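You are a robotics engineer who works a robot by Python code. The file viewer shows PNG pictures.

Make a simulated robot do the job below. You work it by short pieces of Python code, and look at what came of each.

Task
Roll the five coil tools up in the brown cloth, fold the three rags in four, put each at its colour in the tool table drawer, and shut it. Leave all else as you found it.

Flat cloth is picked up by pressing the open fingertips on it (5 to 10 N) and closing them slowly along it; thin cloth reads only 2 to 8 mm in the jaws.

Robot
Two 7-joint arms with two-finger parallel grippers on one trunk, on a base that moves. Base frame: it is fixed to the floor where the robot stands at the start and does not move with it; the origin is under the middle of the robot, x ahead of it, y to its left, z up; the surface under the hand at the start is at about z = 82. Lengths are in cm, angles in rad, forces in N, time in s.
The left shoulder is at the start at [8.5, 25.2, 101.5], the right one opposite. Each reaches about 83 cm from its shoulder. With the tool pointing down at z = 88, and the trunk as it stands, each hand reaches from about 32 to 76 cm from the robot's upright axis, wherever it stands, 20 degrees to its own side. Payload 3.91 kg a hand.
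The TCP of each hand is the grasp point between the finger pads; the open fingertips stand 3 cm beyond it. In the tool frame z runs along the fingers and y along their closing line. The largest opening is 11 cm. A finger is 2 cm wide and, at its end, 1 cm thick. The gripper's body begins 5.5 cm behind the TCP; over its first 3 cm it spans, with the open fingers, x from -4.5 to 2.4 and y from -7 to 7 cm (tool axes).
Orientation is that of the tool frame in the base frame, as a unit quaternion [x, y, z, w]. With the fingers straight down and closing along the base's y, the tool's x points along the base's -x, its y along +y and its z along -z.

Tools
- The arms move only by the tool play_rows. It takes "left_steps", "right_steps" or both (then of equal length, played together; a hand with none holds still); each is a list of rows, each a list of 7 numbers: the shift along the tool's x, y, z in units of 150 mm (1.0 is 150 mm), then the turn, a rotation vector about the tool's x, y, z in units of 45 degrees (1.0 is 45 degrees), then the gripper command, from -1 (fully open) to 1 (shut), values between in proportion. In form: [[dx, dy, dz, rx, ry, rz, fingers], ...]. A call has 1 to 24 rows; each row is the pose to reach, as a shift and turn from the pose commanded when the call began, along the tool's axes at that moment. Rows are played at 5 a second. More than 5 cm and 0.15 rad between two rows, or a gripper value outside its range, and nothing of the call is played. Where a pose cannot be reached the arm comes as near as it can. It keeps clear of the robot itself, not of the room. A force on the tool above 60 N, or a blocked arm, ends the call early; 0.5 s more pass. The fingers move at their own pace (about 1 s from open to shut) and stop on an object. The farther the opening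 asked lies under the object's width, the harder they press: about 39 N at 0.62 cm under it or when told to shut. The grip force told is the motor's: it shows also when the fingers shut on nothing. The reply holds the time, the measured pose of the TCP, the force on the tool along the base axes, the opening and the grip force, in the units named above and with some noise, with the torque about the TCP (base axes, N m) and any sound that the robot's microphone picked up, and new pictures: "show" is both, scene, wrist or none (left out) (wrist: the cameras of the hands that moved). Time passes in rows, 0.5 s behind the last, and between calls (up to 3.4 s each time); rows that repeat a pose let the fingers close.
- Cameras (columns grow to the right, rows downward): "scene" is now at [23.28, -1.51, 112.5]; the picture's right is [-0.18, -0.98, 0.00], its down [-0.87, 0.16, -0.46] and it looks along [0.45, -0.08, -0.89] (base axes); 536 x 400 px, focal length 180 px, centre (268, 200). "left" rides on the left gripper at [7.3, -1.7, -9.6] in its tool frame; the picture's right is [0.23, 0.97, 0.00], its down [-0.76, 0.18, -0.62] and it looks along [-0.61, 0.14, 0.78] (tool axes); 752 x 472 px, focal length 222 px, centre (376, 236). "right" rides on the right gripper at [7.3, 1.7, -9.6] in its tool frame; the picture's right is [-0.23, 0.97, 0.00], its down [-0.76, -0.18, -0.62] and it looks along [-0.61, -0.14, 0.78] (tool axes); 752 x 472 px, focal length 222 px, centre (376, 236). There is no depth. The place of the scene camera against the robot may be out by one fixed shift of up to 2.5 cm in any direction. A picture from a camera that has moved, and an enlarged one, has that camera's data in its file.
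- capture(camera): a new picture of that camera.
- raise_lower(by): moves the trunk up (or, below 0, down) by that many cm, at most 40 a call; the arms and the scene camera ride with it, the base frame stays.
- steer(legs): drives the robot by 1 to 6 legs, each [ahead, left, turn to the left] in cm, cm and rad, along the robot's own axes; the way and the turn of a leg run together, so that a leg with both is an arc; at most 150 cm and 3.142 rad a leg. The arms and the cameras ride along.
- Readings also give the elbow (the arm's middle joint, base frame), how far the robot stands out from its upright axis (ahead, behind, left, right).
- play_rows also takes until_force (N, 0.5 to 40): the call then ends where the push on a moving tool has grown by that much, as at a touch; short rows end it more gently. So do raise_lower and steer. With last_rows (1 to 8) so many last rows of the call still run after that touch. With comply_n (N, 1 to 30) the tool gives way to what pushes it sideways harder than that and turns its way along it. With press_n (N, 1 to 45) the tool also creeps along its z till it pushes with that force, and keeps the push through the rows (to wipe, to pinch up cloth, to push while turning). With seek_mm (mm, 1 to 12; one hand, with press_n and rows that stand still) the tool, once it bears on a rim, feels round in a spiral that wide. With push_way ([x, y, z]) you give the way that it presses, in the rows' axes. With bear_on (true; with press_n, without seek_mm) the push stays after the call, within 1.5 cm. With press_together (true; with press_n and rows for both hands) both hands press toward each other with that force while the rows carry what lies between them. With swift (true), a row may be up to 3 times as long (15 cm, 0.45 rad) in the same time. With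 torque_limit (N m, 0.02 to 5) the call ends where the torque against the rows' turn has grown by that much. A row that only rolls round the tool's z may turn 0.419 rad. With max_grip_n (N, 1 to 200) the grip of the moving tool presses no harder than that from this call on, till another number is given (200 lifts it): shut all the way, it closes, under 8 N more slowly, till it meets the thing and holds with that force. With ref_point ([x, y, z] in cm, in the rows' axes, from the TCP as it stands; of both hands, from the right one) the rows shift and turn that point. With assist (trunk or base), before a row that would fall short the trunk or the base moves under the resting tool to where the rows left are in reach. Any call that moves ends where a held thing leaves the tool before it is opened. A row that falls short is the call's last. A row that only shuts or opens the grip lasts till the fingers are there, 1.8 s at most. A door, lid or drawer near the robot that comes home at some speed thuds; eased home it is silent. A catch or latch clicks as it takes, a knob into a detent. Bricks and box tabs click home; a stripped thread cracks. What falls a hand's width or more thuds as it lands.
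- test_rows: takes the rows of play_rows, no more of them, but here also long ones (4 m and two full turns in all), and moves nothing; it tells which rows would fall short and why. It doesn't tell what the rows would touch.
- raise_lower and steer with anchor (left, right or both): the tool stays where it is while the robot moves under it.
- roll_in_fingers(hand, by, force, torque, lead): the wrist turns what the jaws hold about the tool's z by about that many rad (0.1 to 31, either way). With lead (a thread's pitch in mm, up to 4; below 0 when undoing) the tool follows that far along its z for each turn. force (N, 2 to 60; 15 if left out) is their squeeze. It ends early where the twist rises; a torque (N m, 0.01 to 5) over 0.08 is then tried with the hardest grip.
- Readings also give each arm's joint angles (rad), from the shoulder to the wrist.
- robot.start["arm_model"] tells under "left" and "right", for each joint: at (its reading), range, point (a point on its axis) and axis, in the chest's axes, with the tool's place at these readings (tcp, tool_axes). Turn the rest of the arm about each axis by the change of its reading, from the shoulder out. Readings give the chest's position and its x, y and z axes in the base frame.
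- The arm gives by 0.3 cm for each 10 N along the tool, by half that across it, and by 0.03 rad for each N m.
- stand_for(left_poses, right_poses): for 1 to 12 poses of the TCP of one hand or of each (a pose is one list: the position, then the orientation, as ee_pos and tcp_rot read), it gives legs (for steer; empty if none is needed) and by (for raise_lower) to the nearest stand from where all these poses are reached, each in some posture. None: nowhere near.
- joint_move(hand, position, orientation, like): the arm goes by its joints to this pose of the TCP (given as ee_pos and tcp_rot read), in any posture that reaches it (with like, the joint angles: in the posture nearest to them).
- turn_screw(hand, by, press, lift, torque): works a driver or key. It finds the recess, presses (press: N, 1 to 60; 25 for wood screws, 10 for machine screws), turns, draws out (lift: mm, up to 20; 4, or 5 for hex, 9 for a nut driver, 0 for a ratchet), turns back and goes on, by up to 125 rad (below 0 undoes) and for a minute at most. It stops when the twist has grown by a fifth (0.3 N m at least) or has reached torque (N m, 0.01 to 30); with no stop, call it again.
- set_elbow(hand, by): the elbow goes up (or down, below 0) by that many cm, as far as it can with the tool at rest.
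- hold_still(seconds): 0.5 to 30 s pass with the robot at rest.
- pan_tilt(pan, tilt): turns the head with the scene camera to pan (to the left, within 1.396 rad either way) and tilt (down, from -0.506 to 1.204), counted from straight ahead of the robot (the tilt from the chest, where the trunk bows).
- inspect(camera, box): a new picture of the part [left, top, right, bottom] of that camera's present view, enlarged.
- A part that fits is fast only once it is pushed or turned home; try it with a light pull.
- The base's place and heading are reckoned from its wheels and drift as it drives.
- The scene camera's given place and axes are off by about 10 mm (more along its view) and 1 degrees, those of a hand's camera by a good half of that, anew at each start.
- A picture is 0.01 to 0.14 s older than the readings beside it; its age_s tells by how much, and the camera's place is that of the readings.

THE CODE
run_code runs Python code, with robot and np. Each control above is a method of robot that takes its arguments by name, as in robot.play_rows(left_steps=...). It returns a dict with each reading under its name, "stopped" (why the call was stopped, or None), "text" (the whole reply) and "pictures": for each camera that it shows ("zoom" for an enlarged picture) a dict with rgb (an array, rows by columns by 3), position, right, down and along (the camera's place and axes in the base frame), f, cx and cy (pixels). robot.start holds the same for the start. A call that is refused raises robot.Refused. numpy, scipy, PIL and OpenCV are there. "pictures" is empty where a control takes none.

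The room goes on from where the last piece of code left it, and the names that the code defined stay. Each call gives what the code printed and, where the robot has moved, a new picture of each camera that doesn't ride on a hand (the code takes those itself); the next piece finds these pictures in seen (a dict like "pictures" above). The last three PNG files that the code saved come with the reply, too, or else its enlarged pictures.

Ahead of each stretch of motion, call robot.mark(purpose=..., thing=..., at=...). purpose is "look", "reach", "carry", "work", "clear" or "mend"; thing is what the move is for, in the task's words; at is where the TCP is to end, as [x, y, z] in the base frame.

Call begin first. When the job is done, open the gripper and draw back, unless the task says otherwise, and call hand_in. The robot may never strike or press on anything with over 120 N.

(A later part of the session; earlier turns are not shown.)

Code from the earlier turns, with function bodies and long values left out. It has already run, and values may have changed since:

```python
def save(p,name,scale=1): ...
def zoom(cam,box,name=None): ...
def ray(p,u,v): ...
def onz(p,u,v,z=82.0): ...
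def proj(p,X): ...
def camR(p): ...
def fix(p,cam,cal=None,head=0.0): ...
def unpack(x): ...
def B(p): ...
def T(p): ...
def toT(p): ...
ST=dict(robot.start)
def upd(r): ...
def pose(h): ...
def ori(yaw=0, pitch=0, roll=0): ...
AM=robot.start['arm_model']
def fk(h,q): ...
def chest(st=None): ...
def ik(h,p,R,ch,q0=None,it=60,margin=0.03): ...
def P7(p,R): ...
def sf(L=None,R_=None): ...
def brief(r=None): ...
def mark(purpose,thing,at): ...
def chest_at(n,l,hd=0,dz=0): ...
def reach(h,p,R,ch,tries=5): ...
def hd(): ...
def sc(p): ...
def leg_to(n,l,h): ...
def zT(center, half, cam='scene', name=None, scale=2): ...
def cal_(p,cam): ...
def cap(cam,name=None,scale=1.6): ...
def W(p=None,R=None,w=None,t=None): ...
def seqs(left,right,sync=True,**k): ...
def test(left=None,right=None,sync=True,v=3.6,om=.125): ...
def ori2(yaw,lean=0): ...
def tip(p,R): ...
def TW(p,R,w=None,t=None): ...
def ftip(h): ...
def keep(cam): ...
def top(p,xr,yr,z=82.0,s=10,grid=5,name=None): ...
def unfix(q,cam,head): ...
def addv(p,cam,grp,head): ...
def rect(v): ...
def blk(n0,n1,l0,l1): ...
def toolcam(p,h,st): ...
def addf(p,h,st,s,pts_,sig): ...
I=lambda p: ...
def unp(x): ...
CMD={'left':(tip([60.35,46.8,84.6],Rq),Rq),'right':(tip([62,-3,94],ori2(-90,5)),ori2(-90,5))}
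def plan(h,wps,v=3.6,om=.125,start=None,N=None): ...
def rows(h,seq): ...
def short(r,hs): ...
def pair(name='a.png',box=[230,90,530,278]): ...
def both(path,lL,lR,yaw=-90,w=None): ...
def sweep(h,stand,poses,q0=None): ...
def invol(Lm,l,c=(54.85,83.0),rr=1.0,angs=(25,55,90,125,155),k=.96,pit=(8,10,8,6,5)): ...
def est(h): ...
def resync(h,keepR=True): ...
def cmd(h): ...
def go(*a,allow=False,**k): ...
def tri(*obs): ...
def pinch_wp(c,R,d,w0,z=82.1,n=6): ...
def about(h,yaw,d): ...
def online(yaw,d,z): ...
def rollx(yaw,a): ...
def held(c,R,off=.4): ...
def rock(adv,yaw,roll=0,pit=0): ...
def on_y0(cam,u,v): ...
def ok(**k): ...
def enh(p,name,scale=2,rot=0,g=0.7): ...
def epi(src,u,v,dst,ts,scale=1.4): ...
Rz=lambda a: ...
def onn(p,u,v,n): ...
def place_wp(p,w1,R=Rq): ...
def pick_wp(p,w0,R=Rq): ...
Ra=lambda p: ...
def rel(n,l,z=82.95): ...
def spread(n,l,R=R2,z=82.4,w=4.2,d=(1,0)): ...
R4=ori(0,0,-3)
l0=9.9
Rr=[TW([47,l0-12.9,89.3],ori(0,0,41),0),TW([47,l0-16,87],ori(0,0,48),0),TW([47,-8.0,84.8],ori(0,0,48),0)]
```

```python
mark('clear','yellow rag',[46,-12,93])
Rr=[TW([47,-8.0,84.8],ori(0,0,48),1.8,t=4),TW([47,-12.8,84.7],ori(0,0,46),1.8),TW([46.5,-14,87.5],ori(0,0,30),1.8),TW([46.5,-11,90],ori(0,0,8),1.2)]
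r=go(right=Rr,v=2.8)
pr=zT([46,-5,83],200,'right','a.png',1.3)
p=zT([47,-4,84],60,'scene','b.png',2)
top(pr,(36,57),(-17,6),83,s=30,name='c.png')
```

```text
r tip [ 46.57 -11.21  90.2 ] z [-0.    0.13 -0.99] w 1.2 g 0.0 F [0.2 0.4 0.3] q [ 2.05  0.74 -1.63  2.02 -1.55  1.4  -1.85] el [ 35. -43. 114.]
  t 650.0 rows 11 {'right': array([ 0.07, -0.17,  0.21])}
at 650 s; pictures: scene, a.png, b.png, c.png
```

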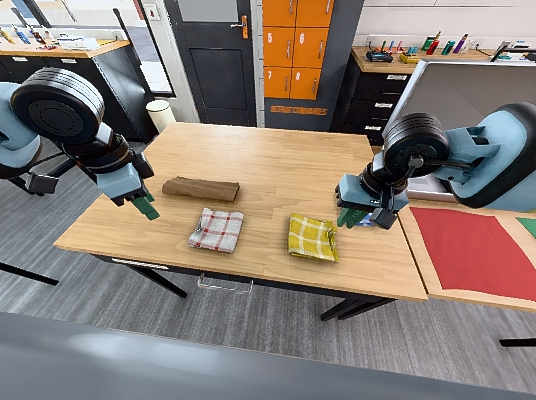

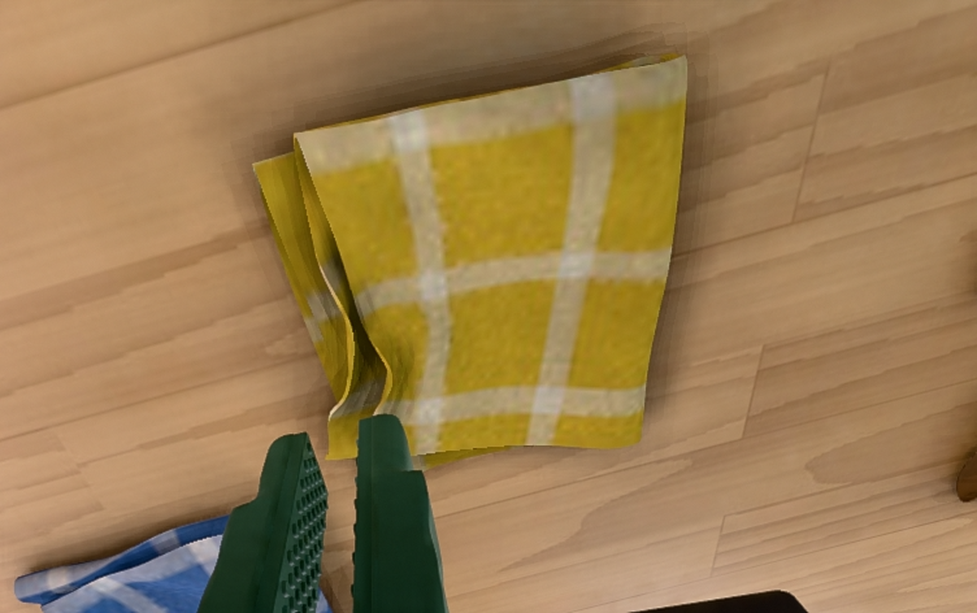

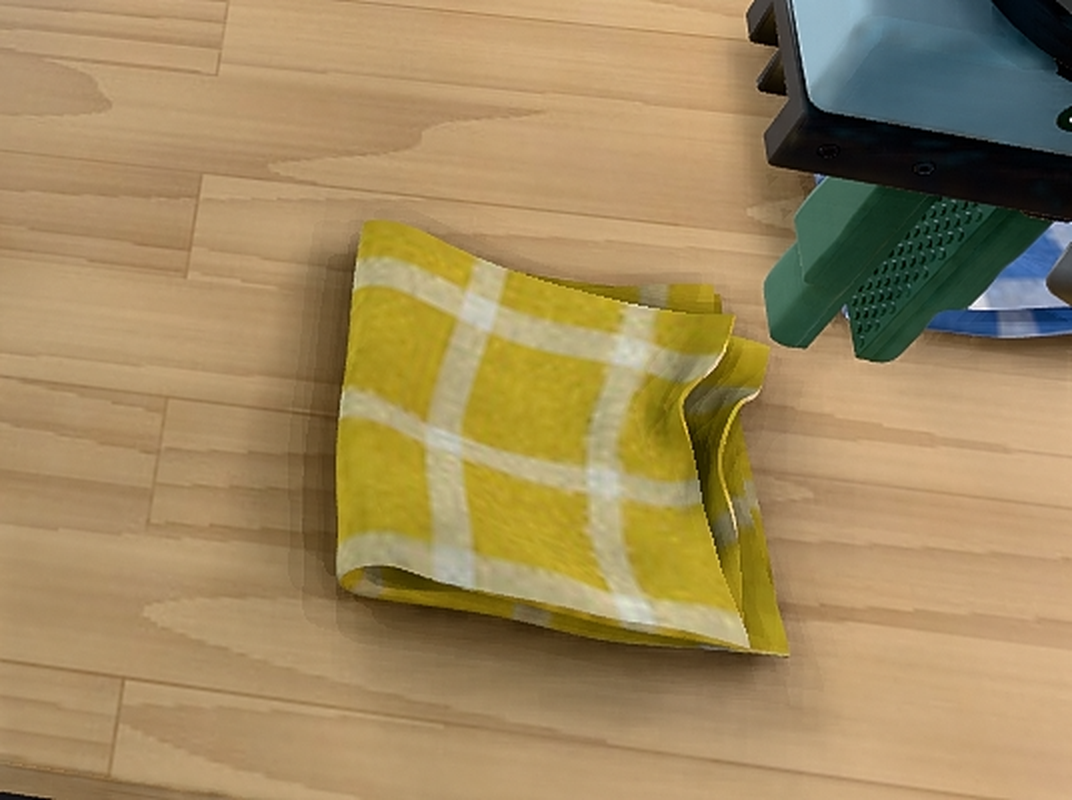

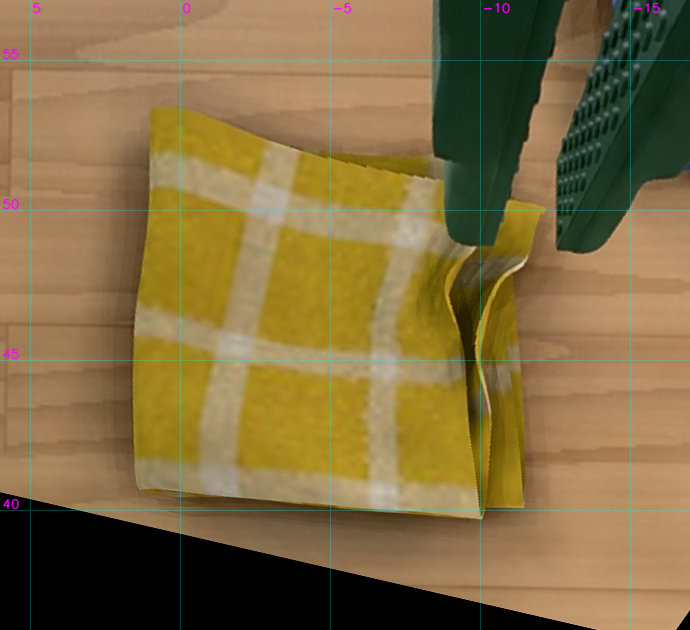

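```python
brief()
ps=zT([33,17.5,75],45,'scene','a.png',2)
pl=cap('left','b.png',1.3)
pr=cap('right','c.png',1.3)
print(ST['stands out'])
print(ps['position'],pl['position'],pr['position'])
```

```text
l p [42.24 32.34 97.9 ] z [ 0.01  0.   -1.  ] y [0.77 0.64 0.01] w 4.24 g 0.0 F [-0.2 -0.2  0.1] q [ 2.19  1.16 -1.62  2.19  1.66 -1.6   0.16] el [ 24.  57. 116.]
r p [ 46.57 -11.59  93.18] z [-0.    0.13 -0.99] y [0.   0.99 0.13] w 1.2 g 0.0 F [0.2 0.4 0.3] q [ 2.05  0.74 -1.63  2.02 -1.55  1.4  -1.85] el [ 35. -43. 114.]
t 650.0 base [1.9 2.2] 0.2 chest [  6.4   2.6 114.3] [ 0.83 -0.33 -0.45] [-39.8, 11.6]
[49.3, 29.2, 61.1, 51.8]
[ 22.09   4.38 127.09] [ 36.38  36.95 107.39] [ 39.48 -10.39 102.58]
at 650 s; pictures: a.png, b.png, c.png
```

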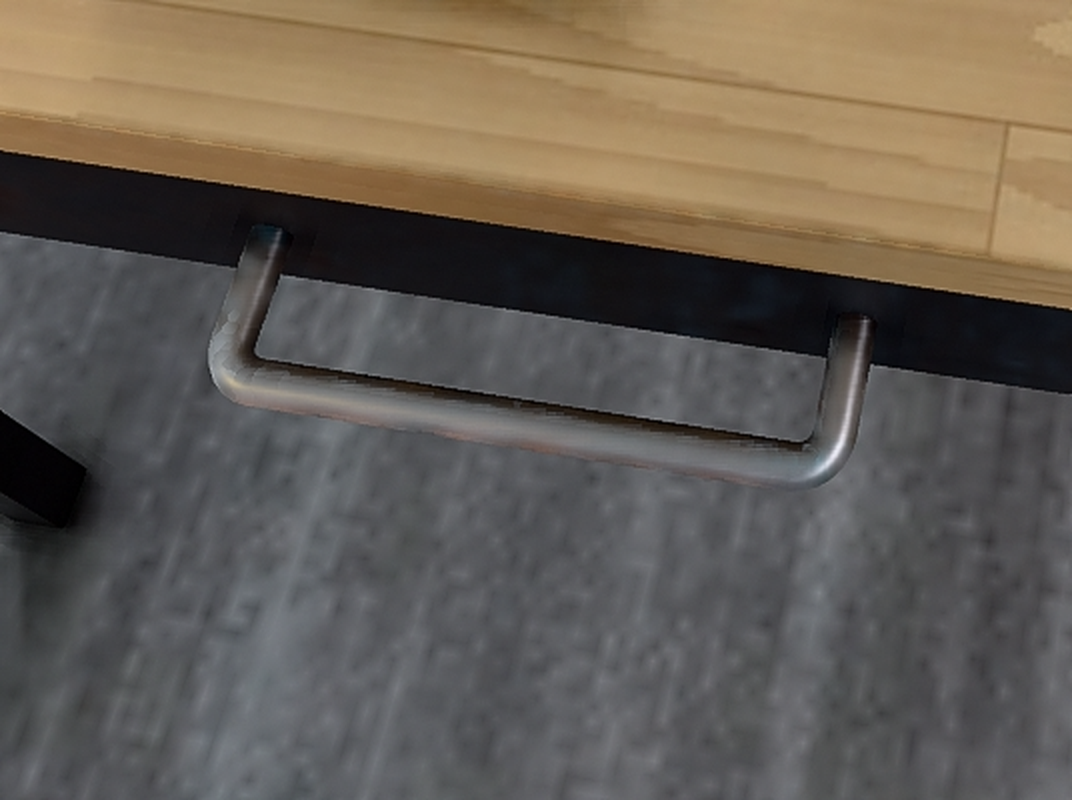

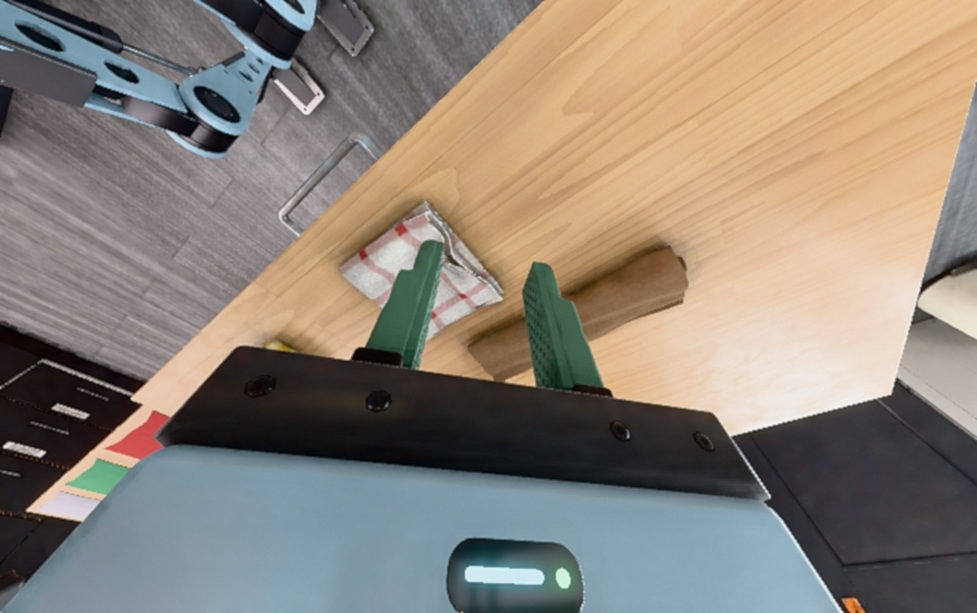

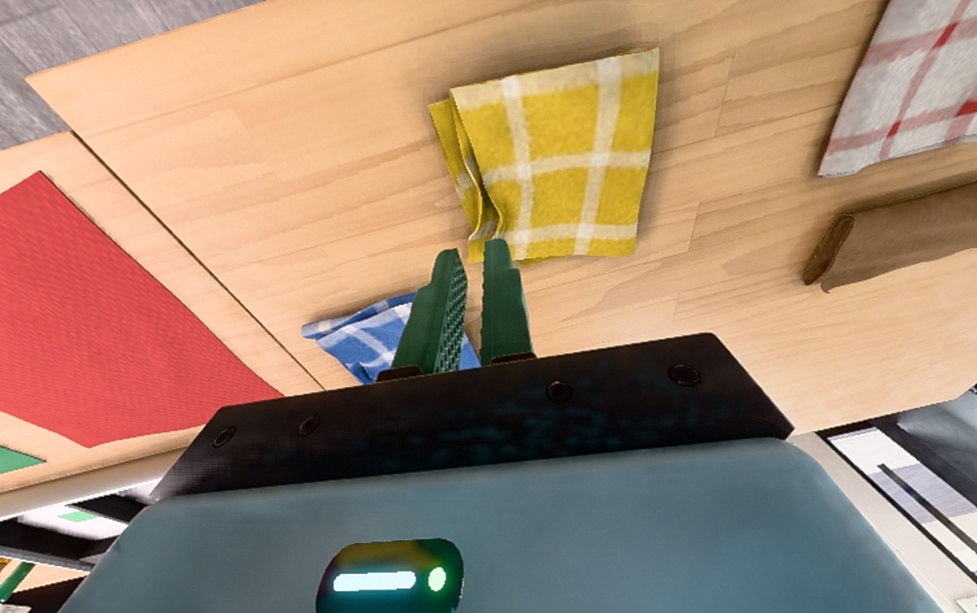

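```python
pl=zT([32,17.5,75],70,'left','b.png',1.4)
```

```text
at 650 s; pictures: b.png
```

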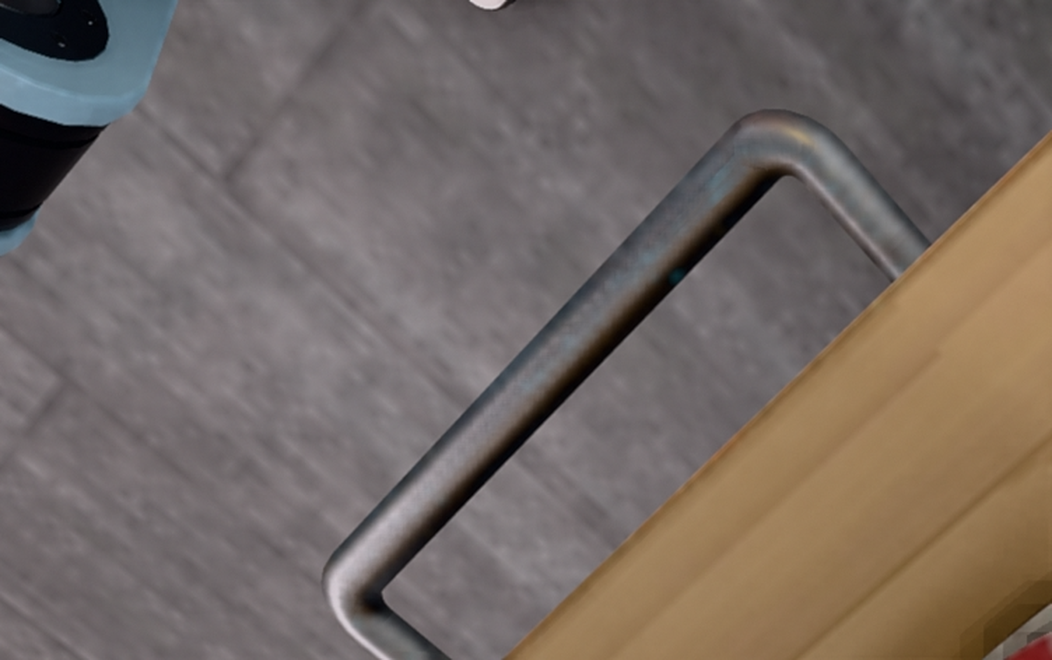

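```python
for a,b in (((256,358),(787,175)),((806,443),(381,597)),((228,380),(775,130)),((830,467),(345,590))):
    X,e=tri((ps,a[0]/2,a[1]/2),(pl,b[0]/1.4,b[1]/1.4)); print(np.round(X,2),round(e,2))
for u,v in ((1050,132),(505,659)): print('edge L',np.round(onz(pl,u/1.4,v/1.4,82),2))
for u,v in ((0,113),(1070,262)): print('edge S',np.round(onz(ps,u/2,v/2,82),2))
for u,v in ((0,150),(1070,308)): print('under edge',np.round(onn(ps,u/2,v/2,35.3),2))
for u,v in ((0,232),(1070,395)): print('front bottom',np.round(onn(ps,u/2,v/2,35.3),2),np.round(onn(ps,u/2,v/2,36),2))
for u,v in ((270,232),(855,318)): print('root',np.round(onz(ps,u/2,v/2,75),2),np.round(onn(ps,u/2,v/2,35.5),2))
p=zT([36,17.5,75],190,'scene','a.png',2.2)
```

```text
[33.13 23.73 75.68] 0.24
[32.91 11.18 75.42] 0.23
[32.61 24.16 75.76] 0.24
[32.46 10.6  75.28] 0.15
edge L [35.73 29.49 82.  ]
edge L [35.53 17.   82.  ]
edge S [35.62 28.5  82.  ]
edge S [35.26  5.7  82.  ]
under edge [35.3  28.95 80.52]
under edge [35.3   5.69 78.63]
front bottom [35.3  31.6  73.92] [36.   33.05 71.1 ]
front bottom [35.3   5.66 71.41] [36.    5.73 68.46]
root [35.78 24.71 75.  ] [35.5  24.31 76.05]
root [35.5  10.67 75.  ] [35.5  10.67 74.99]
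at 650 s; pictures: a.png
```

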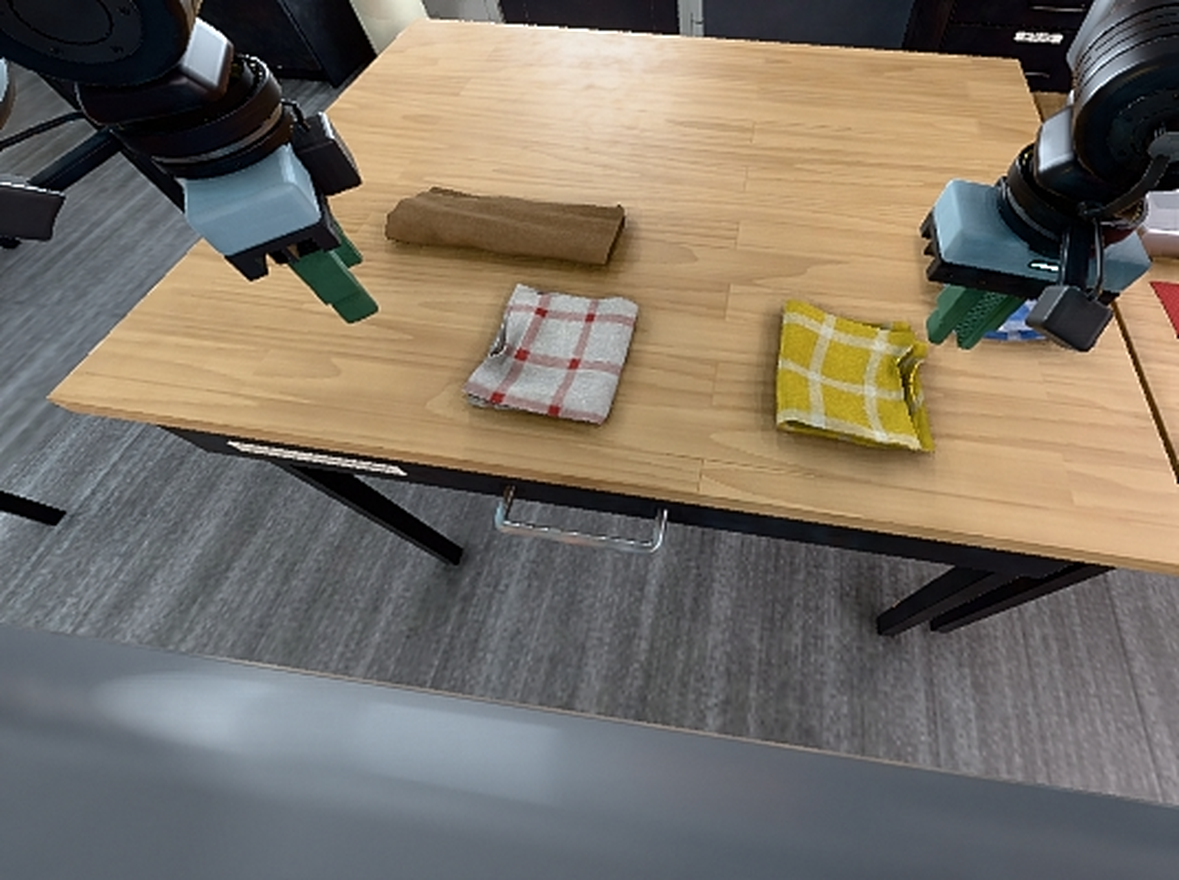

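```python
print({h:np.round(AM[h]['range'],2).tolist() for h in AM})
ch=chest(); print(ch)
x,Rx,P,A=fk('left',ST['left_joint angles']); print(np.round([ch[0]+ch[1]@p for p in P],1), np.round(ch[0]+ch[1]@x,1))
# chest-occlusion limit of scene camera
p=cap('scene')
for u,v in ((100,325),(268,348),(450,378)): print(np.round(onz(p,u,v,72),1),np.round(onz(p,u,v,79),1))
def barpose(n,l,pitch,yaw=-90,d=1.6,z=75.5):
    R=ori(yaw,pitch); return np.array([n,l,z])+(d-3)*R.apply([0,0,1]),R
for h,lh,stand in (('left',19,(-10,8)),('left',19,(-10,2)),('left',19,(-14,8)),('left',19,(-14,17)),('right',15.5,(-10,30)),('right',15.5,(-14,24))):
    for prof in ((30,30,30,30,30,30),(30,20,10,0,-10,-20),(25,10,0,0,0,0)):
        poses=[barpose(n,lh,pt) for n,pt in zip((32.5,26,20,14,8,2),prof)]
        print(h,stand,prof,sweep(h,(stand[0],stand[1],0,0),poses))
```

```text
{'left': [[-1.15, 2.97], [-0.4, 2.57], [-2.57, 2.57], [0.03, 2.51], [-2.86, 2.86], [-2.01, 2.01], [-3.0, 3.0]], 'right': [[-1.15, 2.97], [-0.4, 2.57], [-2.57, 2.57], [0.03, 2.51], [-2.86, 2.86], [-2.01, 2.01], [-3.0, 3.0]]}
(array([  6.37,   2.61, 114.32]), array([[ 0.89, -0.01,  0.45],
       [ 0.01,  1.  ,  0.  ],
       [-0.45,  0.  ,  0.89]]))
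[[  8.   20.8 113.4]
 [  8.   27.8 113.4]
 [ 11.9  37.  114. ]
 [ 23.8  57.2 115.6]
 [ 31.4  50.3 116.2]
 [ 42.1  32.4 116.9]
 [ 42.2  32.4 111.4]] [42.2 32.4 97.9]
[21.3 47.3 72. ] [21.4 41.9 79. ]
[21.9  4.6 72. ] [21.9  4.6 79. ]
[ 21.5 -35.4  72. ] [ 21.6 -30.3  79. ]
left (-10, 8) (30, 30, 30, 30, 30, 30) 0.0(104) 0.0(102) 0.0(99) 0.2(95) 1.0(97) 1.4(97)
left (-10, 8) (30, 20, 10, 0, -10, -20) 0.0(104) 0.0(103) 0.0(102) 0.0(101) 0.0(99) 0.0(96)
left (-10, 8) (25, 10, 0, 0, 0, 0) 0.0(104) 0.0(104) 0.0(103) 0.0(101) 0.5(98) 2.3(93)
left (-10, 2) (30, 30, 30, 30, 30, 30) 0.0(104) 0.0(102) 0.3(100) 2.7(95) 3.6(87) 3.0(85)
left (-10, 2) (30, 20, 10, 0, -10, -20) 0.0(104) 0.0(104) 0.0(103) 0.0(102) 0.9(101) 1.5(99)
left (-10, 2) (25, 10, 0, 0, 0, 0) 0.0(105) 0.0(105) 0.0(105) 0.0(103) 2.9(100) 5.1(94)
left (-14, 8) (30, 30, 30, 30, 30, 30) 0.0(104) 0.0(103) 0.0(100) 0.0(97) 0.6(93) 1.0(98)
left (-14, 8) (30, 20, 10, 0, -10, -20) 0.0(104) 0.0(104) 0.0(103) 0.0(102) 0.0(101) 0.0(99)
left (-14, 8) (25, 10, 0, 0, 0, 0) 0.0(105) 0.0(105) 0.0(104) 0.0(103) 0.0(100) 1.2(97)
left (-14, 17) (30, 30, 30, 30, 30, 30) 0.0(104) 0.0(103) 0.0(101) 0.0(98) 0.0(95) 0.0(97)
left (-14, 17) (30, 20, 10, 0, -10, -20) 0.0(104) 0.0(104) 0.0(103) 0.0(101) 0.0(99) 0.0(97)
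left (-14, 17) (25, 10, 0, 0, 0, 0) 0.0(105) 0.0(104) 0.0(103) 0.0(102) 0.0(100) 0.0(97)
right (-10, 30) (30, 30, 30, 30, 30, 30) 0.0(99) 0.0(97) 0.0(101) 1.7(99) 2.7(95) 3.7(96)
right (-10, 30) (30, 20, 10, 0, -10, -20) 0.0(99) 0.0(98) 0.0(97) 0.0(96) 0.2(95) 0.8(93)
right (-10, 30) (25, 10, 0, 0, 0, 0) 0.0(100) 0.0(100) 0.0(99) 0.0(97) 2.0(95) 4.0(92)
right (-14, 24) (30, 30, 30, 30, 30, 30) 0.0(98) 0.0(97) 0.0(95) 0.0(95) 0.0(94) 0.0(98)
right (-14, 24) (30, 20, 10, 0, -10, -20) 0.0(98) 0.0(98) 0.0(97) 0.0(95) 0.0(94) 0.0(92)
right (-14, 24) (25, 10, 0, 0, 0, 0) 0.0(100) 0.0(99) 0.0(98) 0.0(97) 0.0(95) 0.0(92)
at 650 s; pictures: none, as the robot has not moved
```

```python
mark('reach','tool table drawer',[30,18.5,80.5])
r=upd(robot.steer(legs=[leg_to(-11,14,0)])); CMD.clear(); brief(r)
Rh=ori(-90,25); zt=Rh.apply([0,0,1])
bar=np.array([32.55,18.5,75.5])
L=[TW([29,30,87],ori(-75,15),3.2),TW(bar-5.0*zt,Rh,2.8)]
test(left=L)
r=go(left=L)
pl=zT([32.5,17.5,75.5],170,'left','a.png',1.4)
ps=zT([33,17.5,77],60,'scene','b.png',2)
```

```text
l p [29.31 44.03 97.94] z [ 0.01  0.   -1.  ] y [0.77 0.64 0.01] w 4.24 g 0.0 F [-0.5 -1.3  0.5] q [ 2.19  1.16 -1.62  2.19  1.66 -1.6   0.16] el [ 11.  69. 116.]
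r p [33.59  0.28 92.96] z [ 0.    0.13 -0.99] y [0.   0.99 0.13] w 1.2 g 0.1 F [-1.   0.5 -0.1] q [ 2.05  0.74 -1.63  2.02 -1.55  1.4  -1.86] el [ 22. -31. 113.]
t 652.0 base [-11.3  14.3] 0.3 chest [ -6.5  14.2 114.3] [ 0.83 -0.33 -0.45] [-39.8, 11.6]
9 rows: every row is in reach
l tip [30.69 18.41 80.04] z [ 0.43 -0.   -0.9 ] w 2.87 g 0.1 F [-0.4  0.7 -0.7] q [ 1.9   0.33 -1.89  2.14  0.83 -1.49  0.36] el [ 27.  48. 107.]
  t 654.5 rows 9 {'left': array([ 0.24, -0.08, -0.  ])}
at 655 s; pictures: scene, a.png, b.png
```

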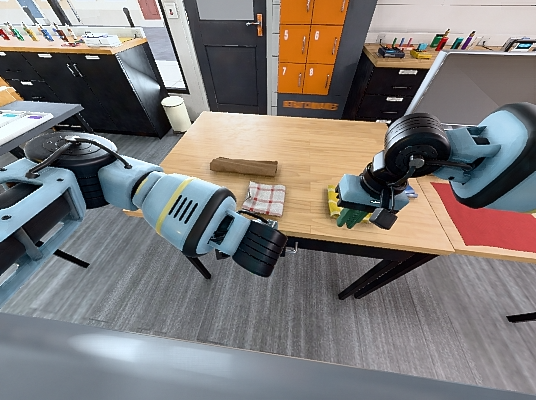

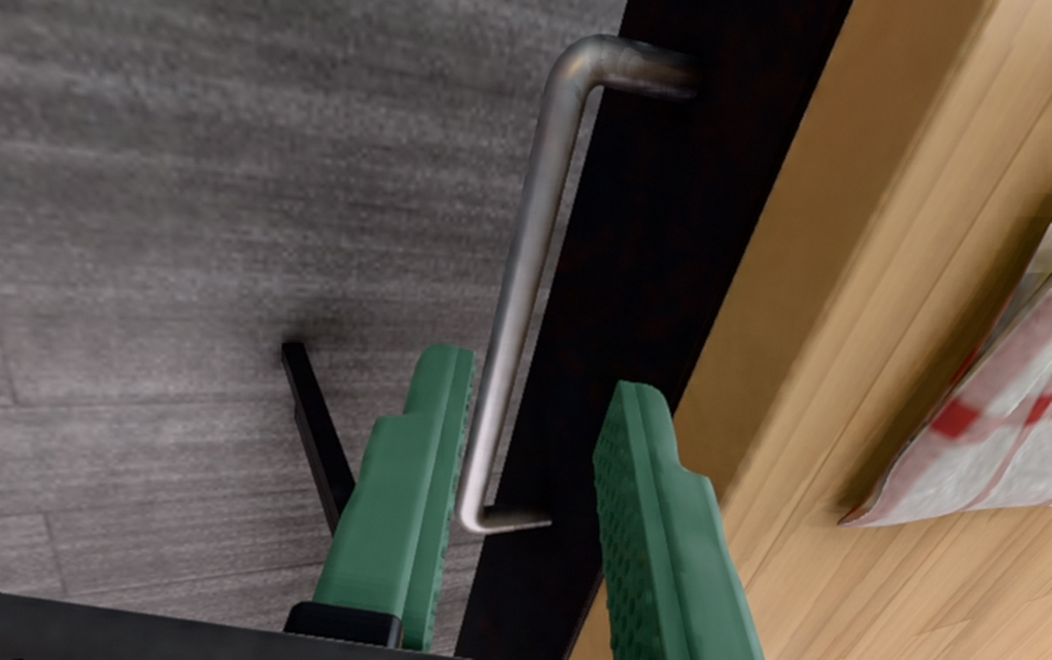

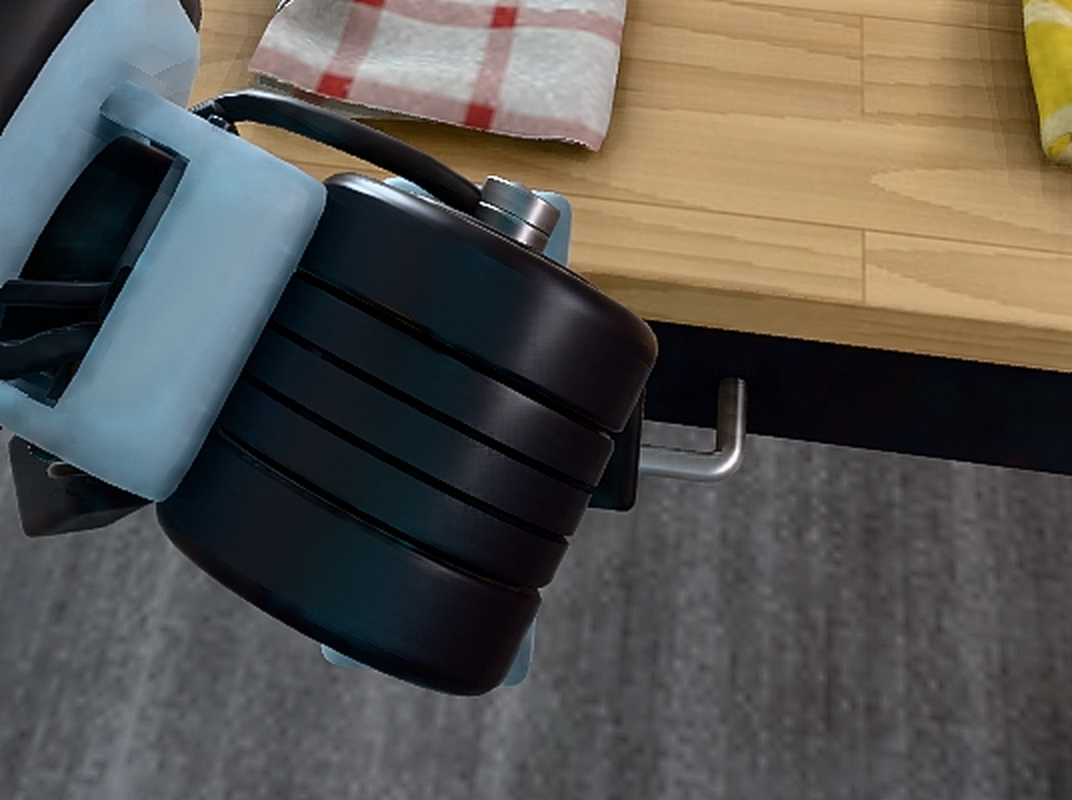

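```python
for z in (75.0,75.5):
    for u,v in ((575,62),(548,180),(505,350),(470,518),(695,78),(550,517)):
        print(z,(u,v),np.round(onz(pl,u/1.4,v/1.4,z),2))
print(tri((pl,484/1.4,508/1.4),(ps,716/2,450/2)), tri((pl,550/1.4,517/1.4),(ps,733/2,382/2)))
for u,v in ((960,90),(730,500)): print('edge',np.round(onz(pl,u/1.4,v/1.4,82),2))
print(pl['position'])
```

```text
75.0 (575, 62) [32.39 23.82 75.  ]
75.0 (548, 180) [32.37 21.31 75.  ]
75.0 (505, 350) [32.21 16.63 75.  ]
75.0 (470, 518) [32.28 10.1  75.  ]
75.0 (695, 78) [35.69 24.01 75.  ]
75.0 (550, 517) [35.54  9.6  75.  ]
75.5 (575, 62) [32.11 23.88 75.5 ]
75.5 (548, 180) [32.1  21.45 75.5 ]
75.5 (505, 350) [31.94 16.92 75.5 ]
75.5 (470, 518) [32.01 10.61 75.5 ]
75.5 (695, 78) [35.31 24.07 75.5 ]
75.5 (550, 517) [35.17 10.12 75.5 ]
(array([32.36, 11.23, 75.77]), np.float64(0.06469683326834438)) (array([34.75, 10.75, 76.12]), np.float64(0.043059615404268274))
edge [35.58 25.44 82.  ]
edge [35.26 16.58 82.  ]
[23.75 25.83 90.62]
at 655 s; pictures: none, as the robot has not moved
```

```python
bar=np.array([32.2,18.0,75.35]); g=bar+1.4*zt
mark('reach','tool table drawer',tip(g,Rh))
r=go(left=[TW(bar-2.0*zt,Rh,2.7),TW(g,Rh,2.7,t=3)],until_force=8)
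if not r.get('stopped'):
    r=go(left=[TW(g,Rh,0,t=3)])
    pl=zT([32.5,17.5,75.5],170,'left','a.png',1.2)
    for d in (14,18,22,26):
        print(d, ok(left=[TW(g-[d,0,0],Rh,0)]), ok(left=[TW(g-[d,0,0],ori(-90,5),0)]))
```

```text
l tip [33.06 18.13 74.  ] z [ 0.43  0.   -0.9 ] w 2.65 g 0.0 F [0.6 0.2 0.3] q [ 1.8   0.3  -1.95  1.96  0.72 -1.37  0.31] el [ 27.  47. 104.]
  t 657.5 rows 4 {'left': array([ 0.25,  0.13, -0.09])}
l tip [32.65 18.   73.81] z [ 0.42 -0.   -0.91] w 0.96 g 38.9 F [-4.9 -0.3  0.1] q [ 1.81  0.3  -1.96  1.96  0.74 -1.36  0.31] el [ 27.  47. 105.]
  t 658.7 rows 3 {'left': array([-0.13,  0.01, -0.27])}
14 True True
18 True True
22 True True
26 False True
at 659 s; pictures: scene, a.png
```

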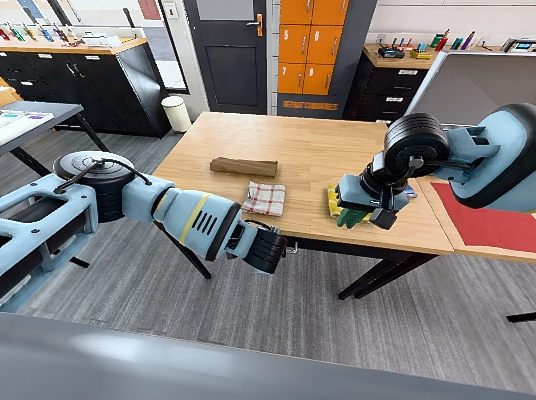

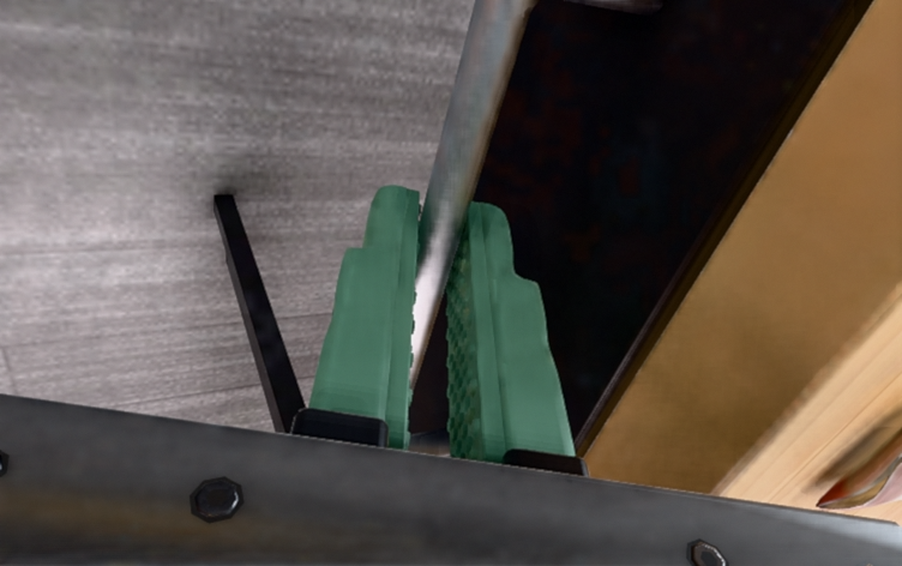

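```python
g=ftip('left').copy(); print(g)
resync('left')
mark('work','tool table drawer',tip(g-[18,0,0],Rh))
r=go(left=[TW(g-[18,0,0],Rh,0)],until_force=25,v=2.5)
pl=cap('left','a.png',1.4)
ps=zT([27,17.5,74],170,'scene','b.png',2.2)
```

```text
[32.65 18.   73.81]
l tip [15.02 18.34 73.97] z [ 0.43  0.01 -0.9 ] w 0.96 g 38.8 F [ 3.4  7.5 -0.1] q [ 1.6   0.15 -2.09  2.33  0.54 -1.8   0.72] el [25. 42. 98.]
  t 666.4 rows 8 {'left': array([0.35, 0.32, 0.15])}
at 666 s; pictures: scene, a.png, b.png
```

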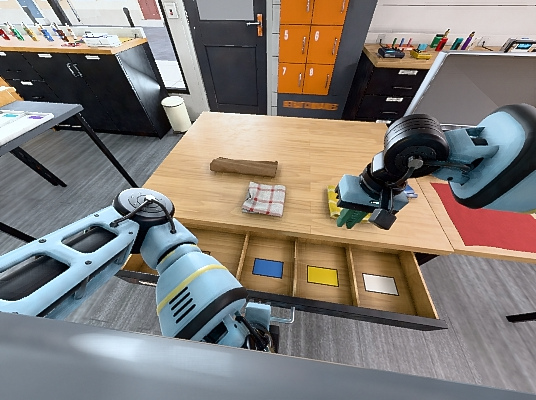

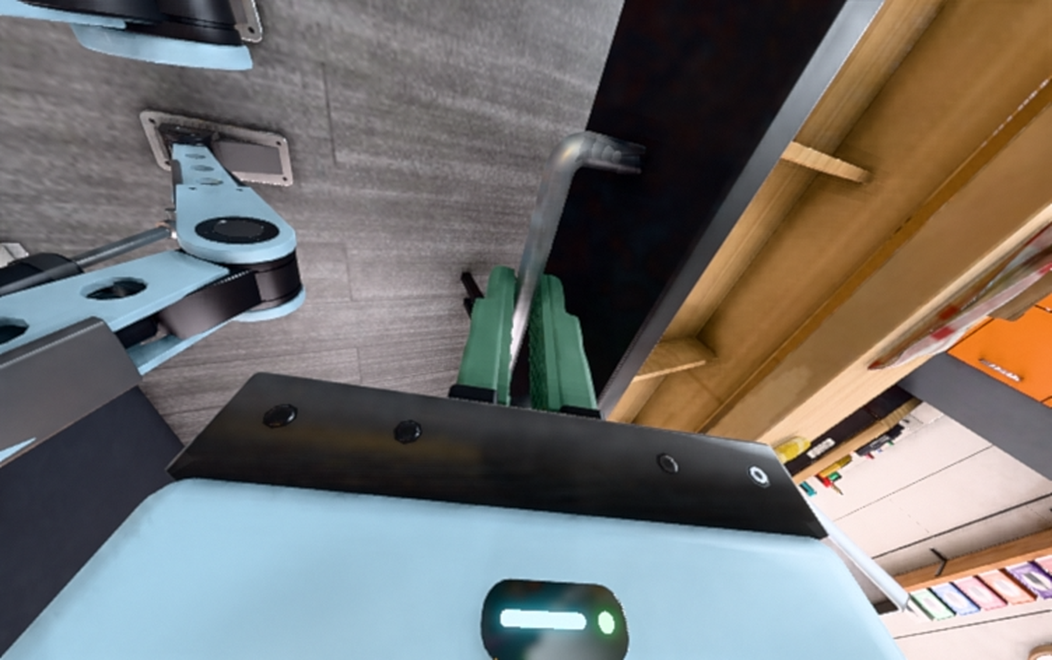

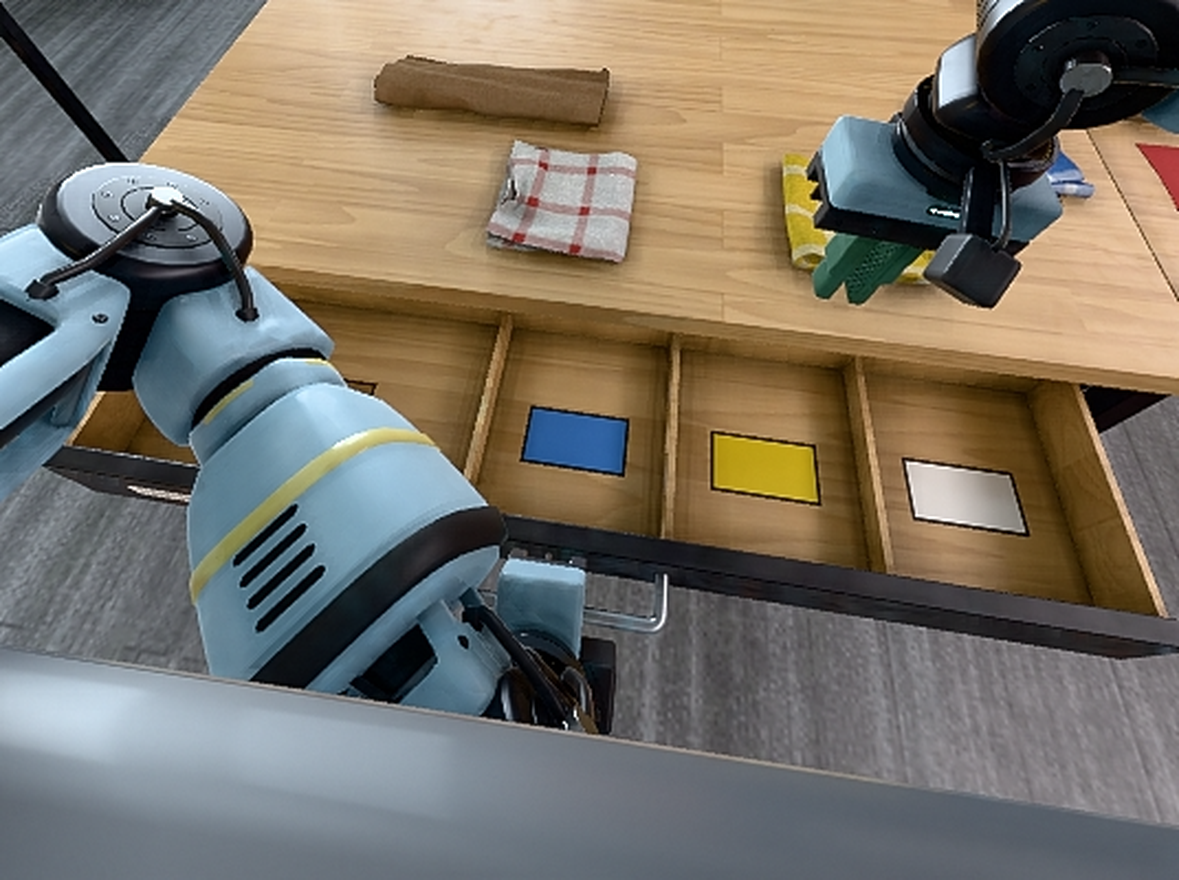

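```python
p1=zT([28,5,74],100,'scene','a.png',2.2)
p2=cap('right','b.png',1.4)
top(p1,(14,42),(-28,30),72,s=19,name='c.png')
```

```text
at 666 s; pictures: a.png, b.png, c.png
```

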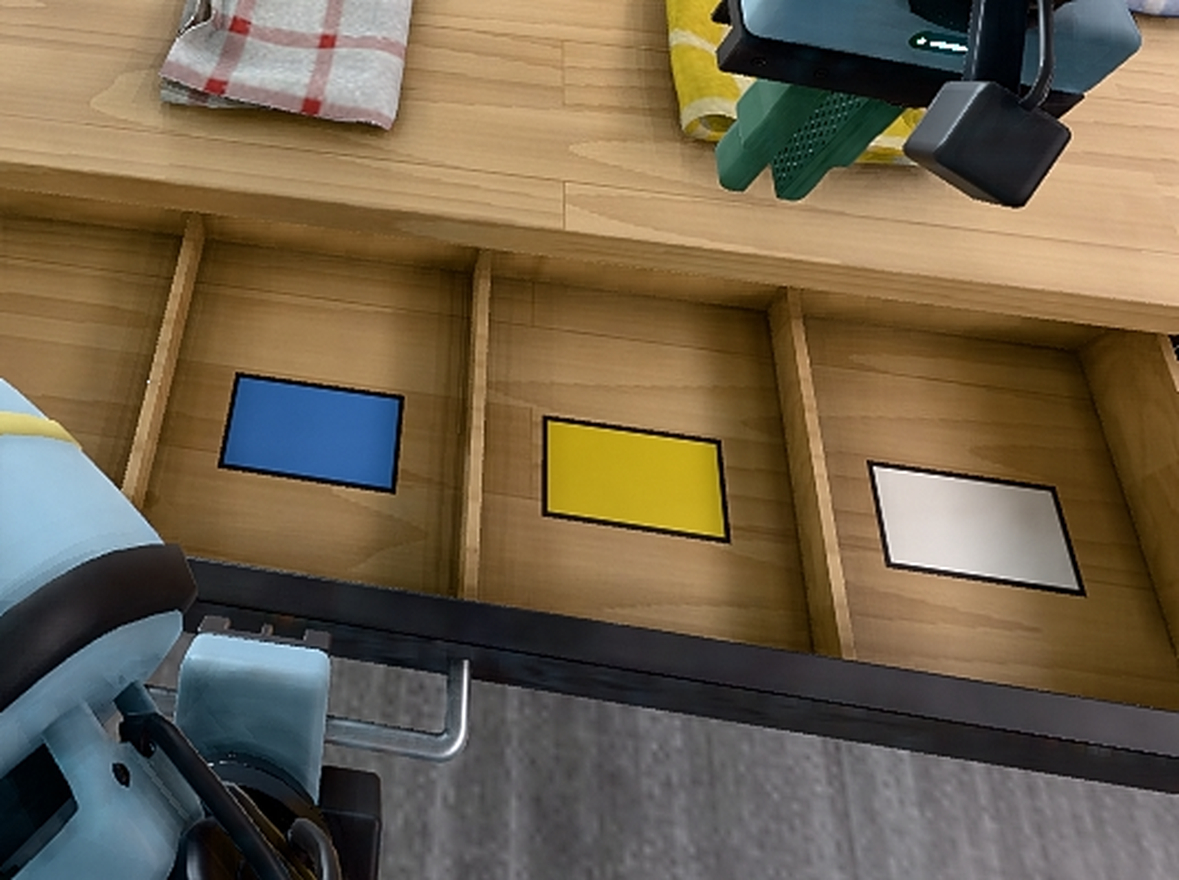

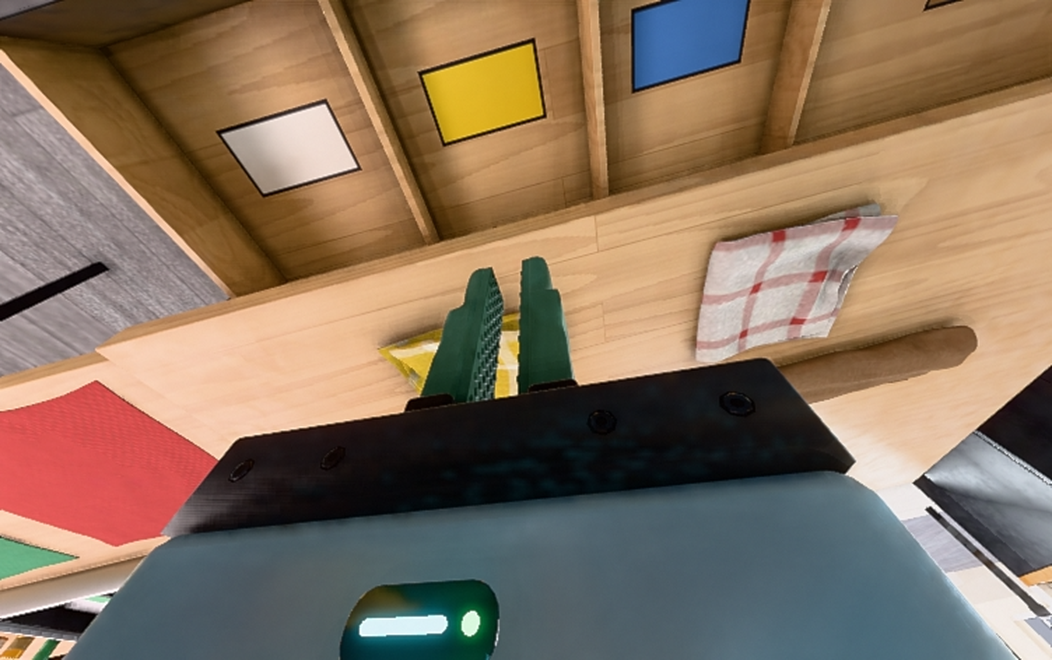

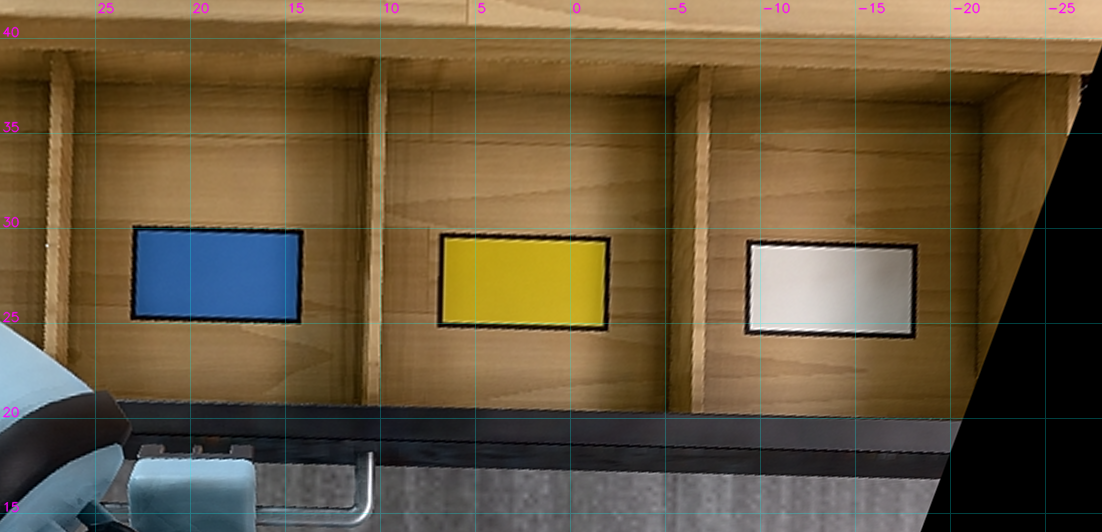

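```python
prs=[((543,416),(547,117)),((722,439),(444,146)),((730,543),(418,72)),((541,517),(534,38)),((866,460),(360,170)),((1057,486),(265,196)),((1086,596),(217,132)),((886,567),(326,99)),((235,372),(741,62)),((405,395),(632,92))]
for a,b in prs:
    X,e=tri((p1,a[0]/2.2,a[1]/2.2),(p2,b[0]/1.4,b[1]/1.4)); print(np.round(X,2),round(e,2))
top(p2,(14,42),(-28,40),71.5,s=16,name='a.png')
p3=zT([24,-12,74],190,'right','b.png',1.4)
```

```text
[29.68  6.69 71.66] 0.17
[29.38 -2.19 72.33] 0.14
[24.54 -2.15 71.95] 0.19
[24.73  6.79 71.46] 0.22
[29.25 -9.43 72.18] 0.25
[ 28.92 -17.88  72.67] 0.07
[ 24.2  -18.15  72.1 ] 0.06
[24.36 -9.32 72.05] 0.16
[30.04 23.01 71.71] 0.21
[29.8  13.89 71.86] 0.23
at 666 s; pictures: a.png, b.png
```

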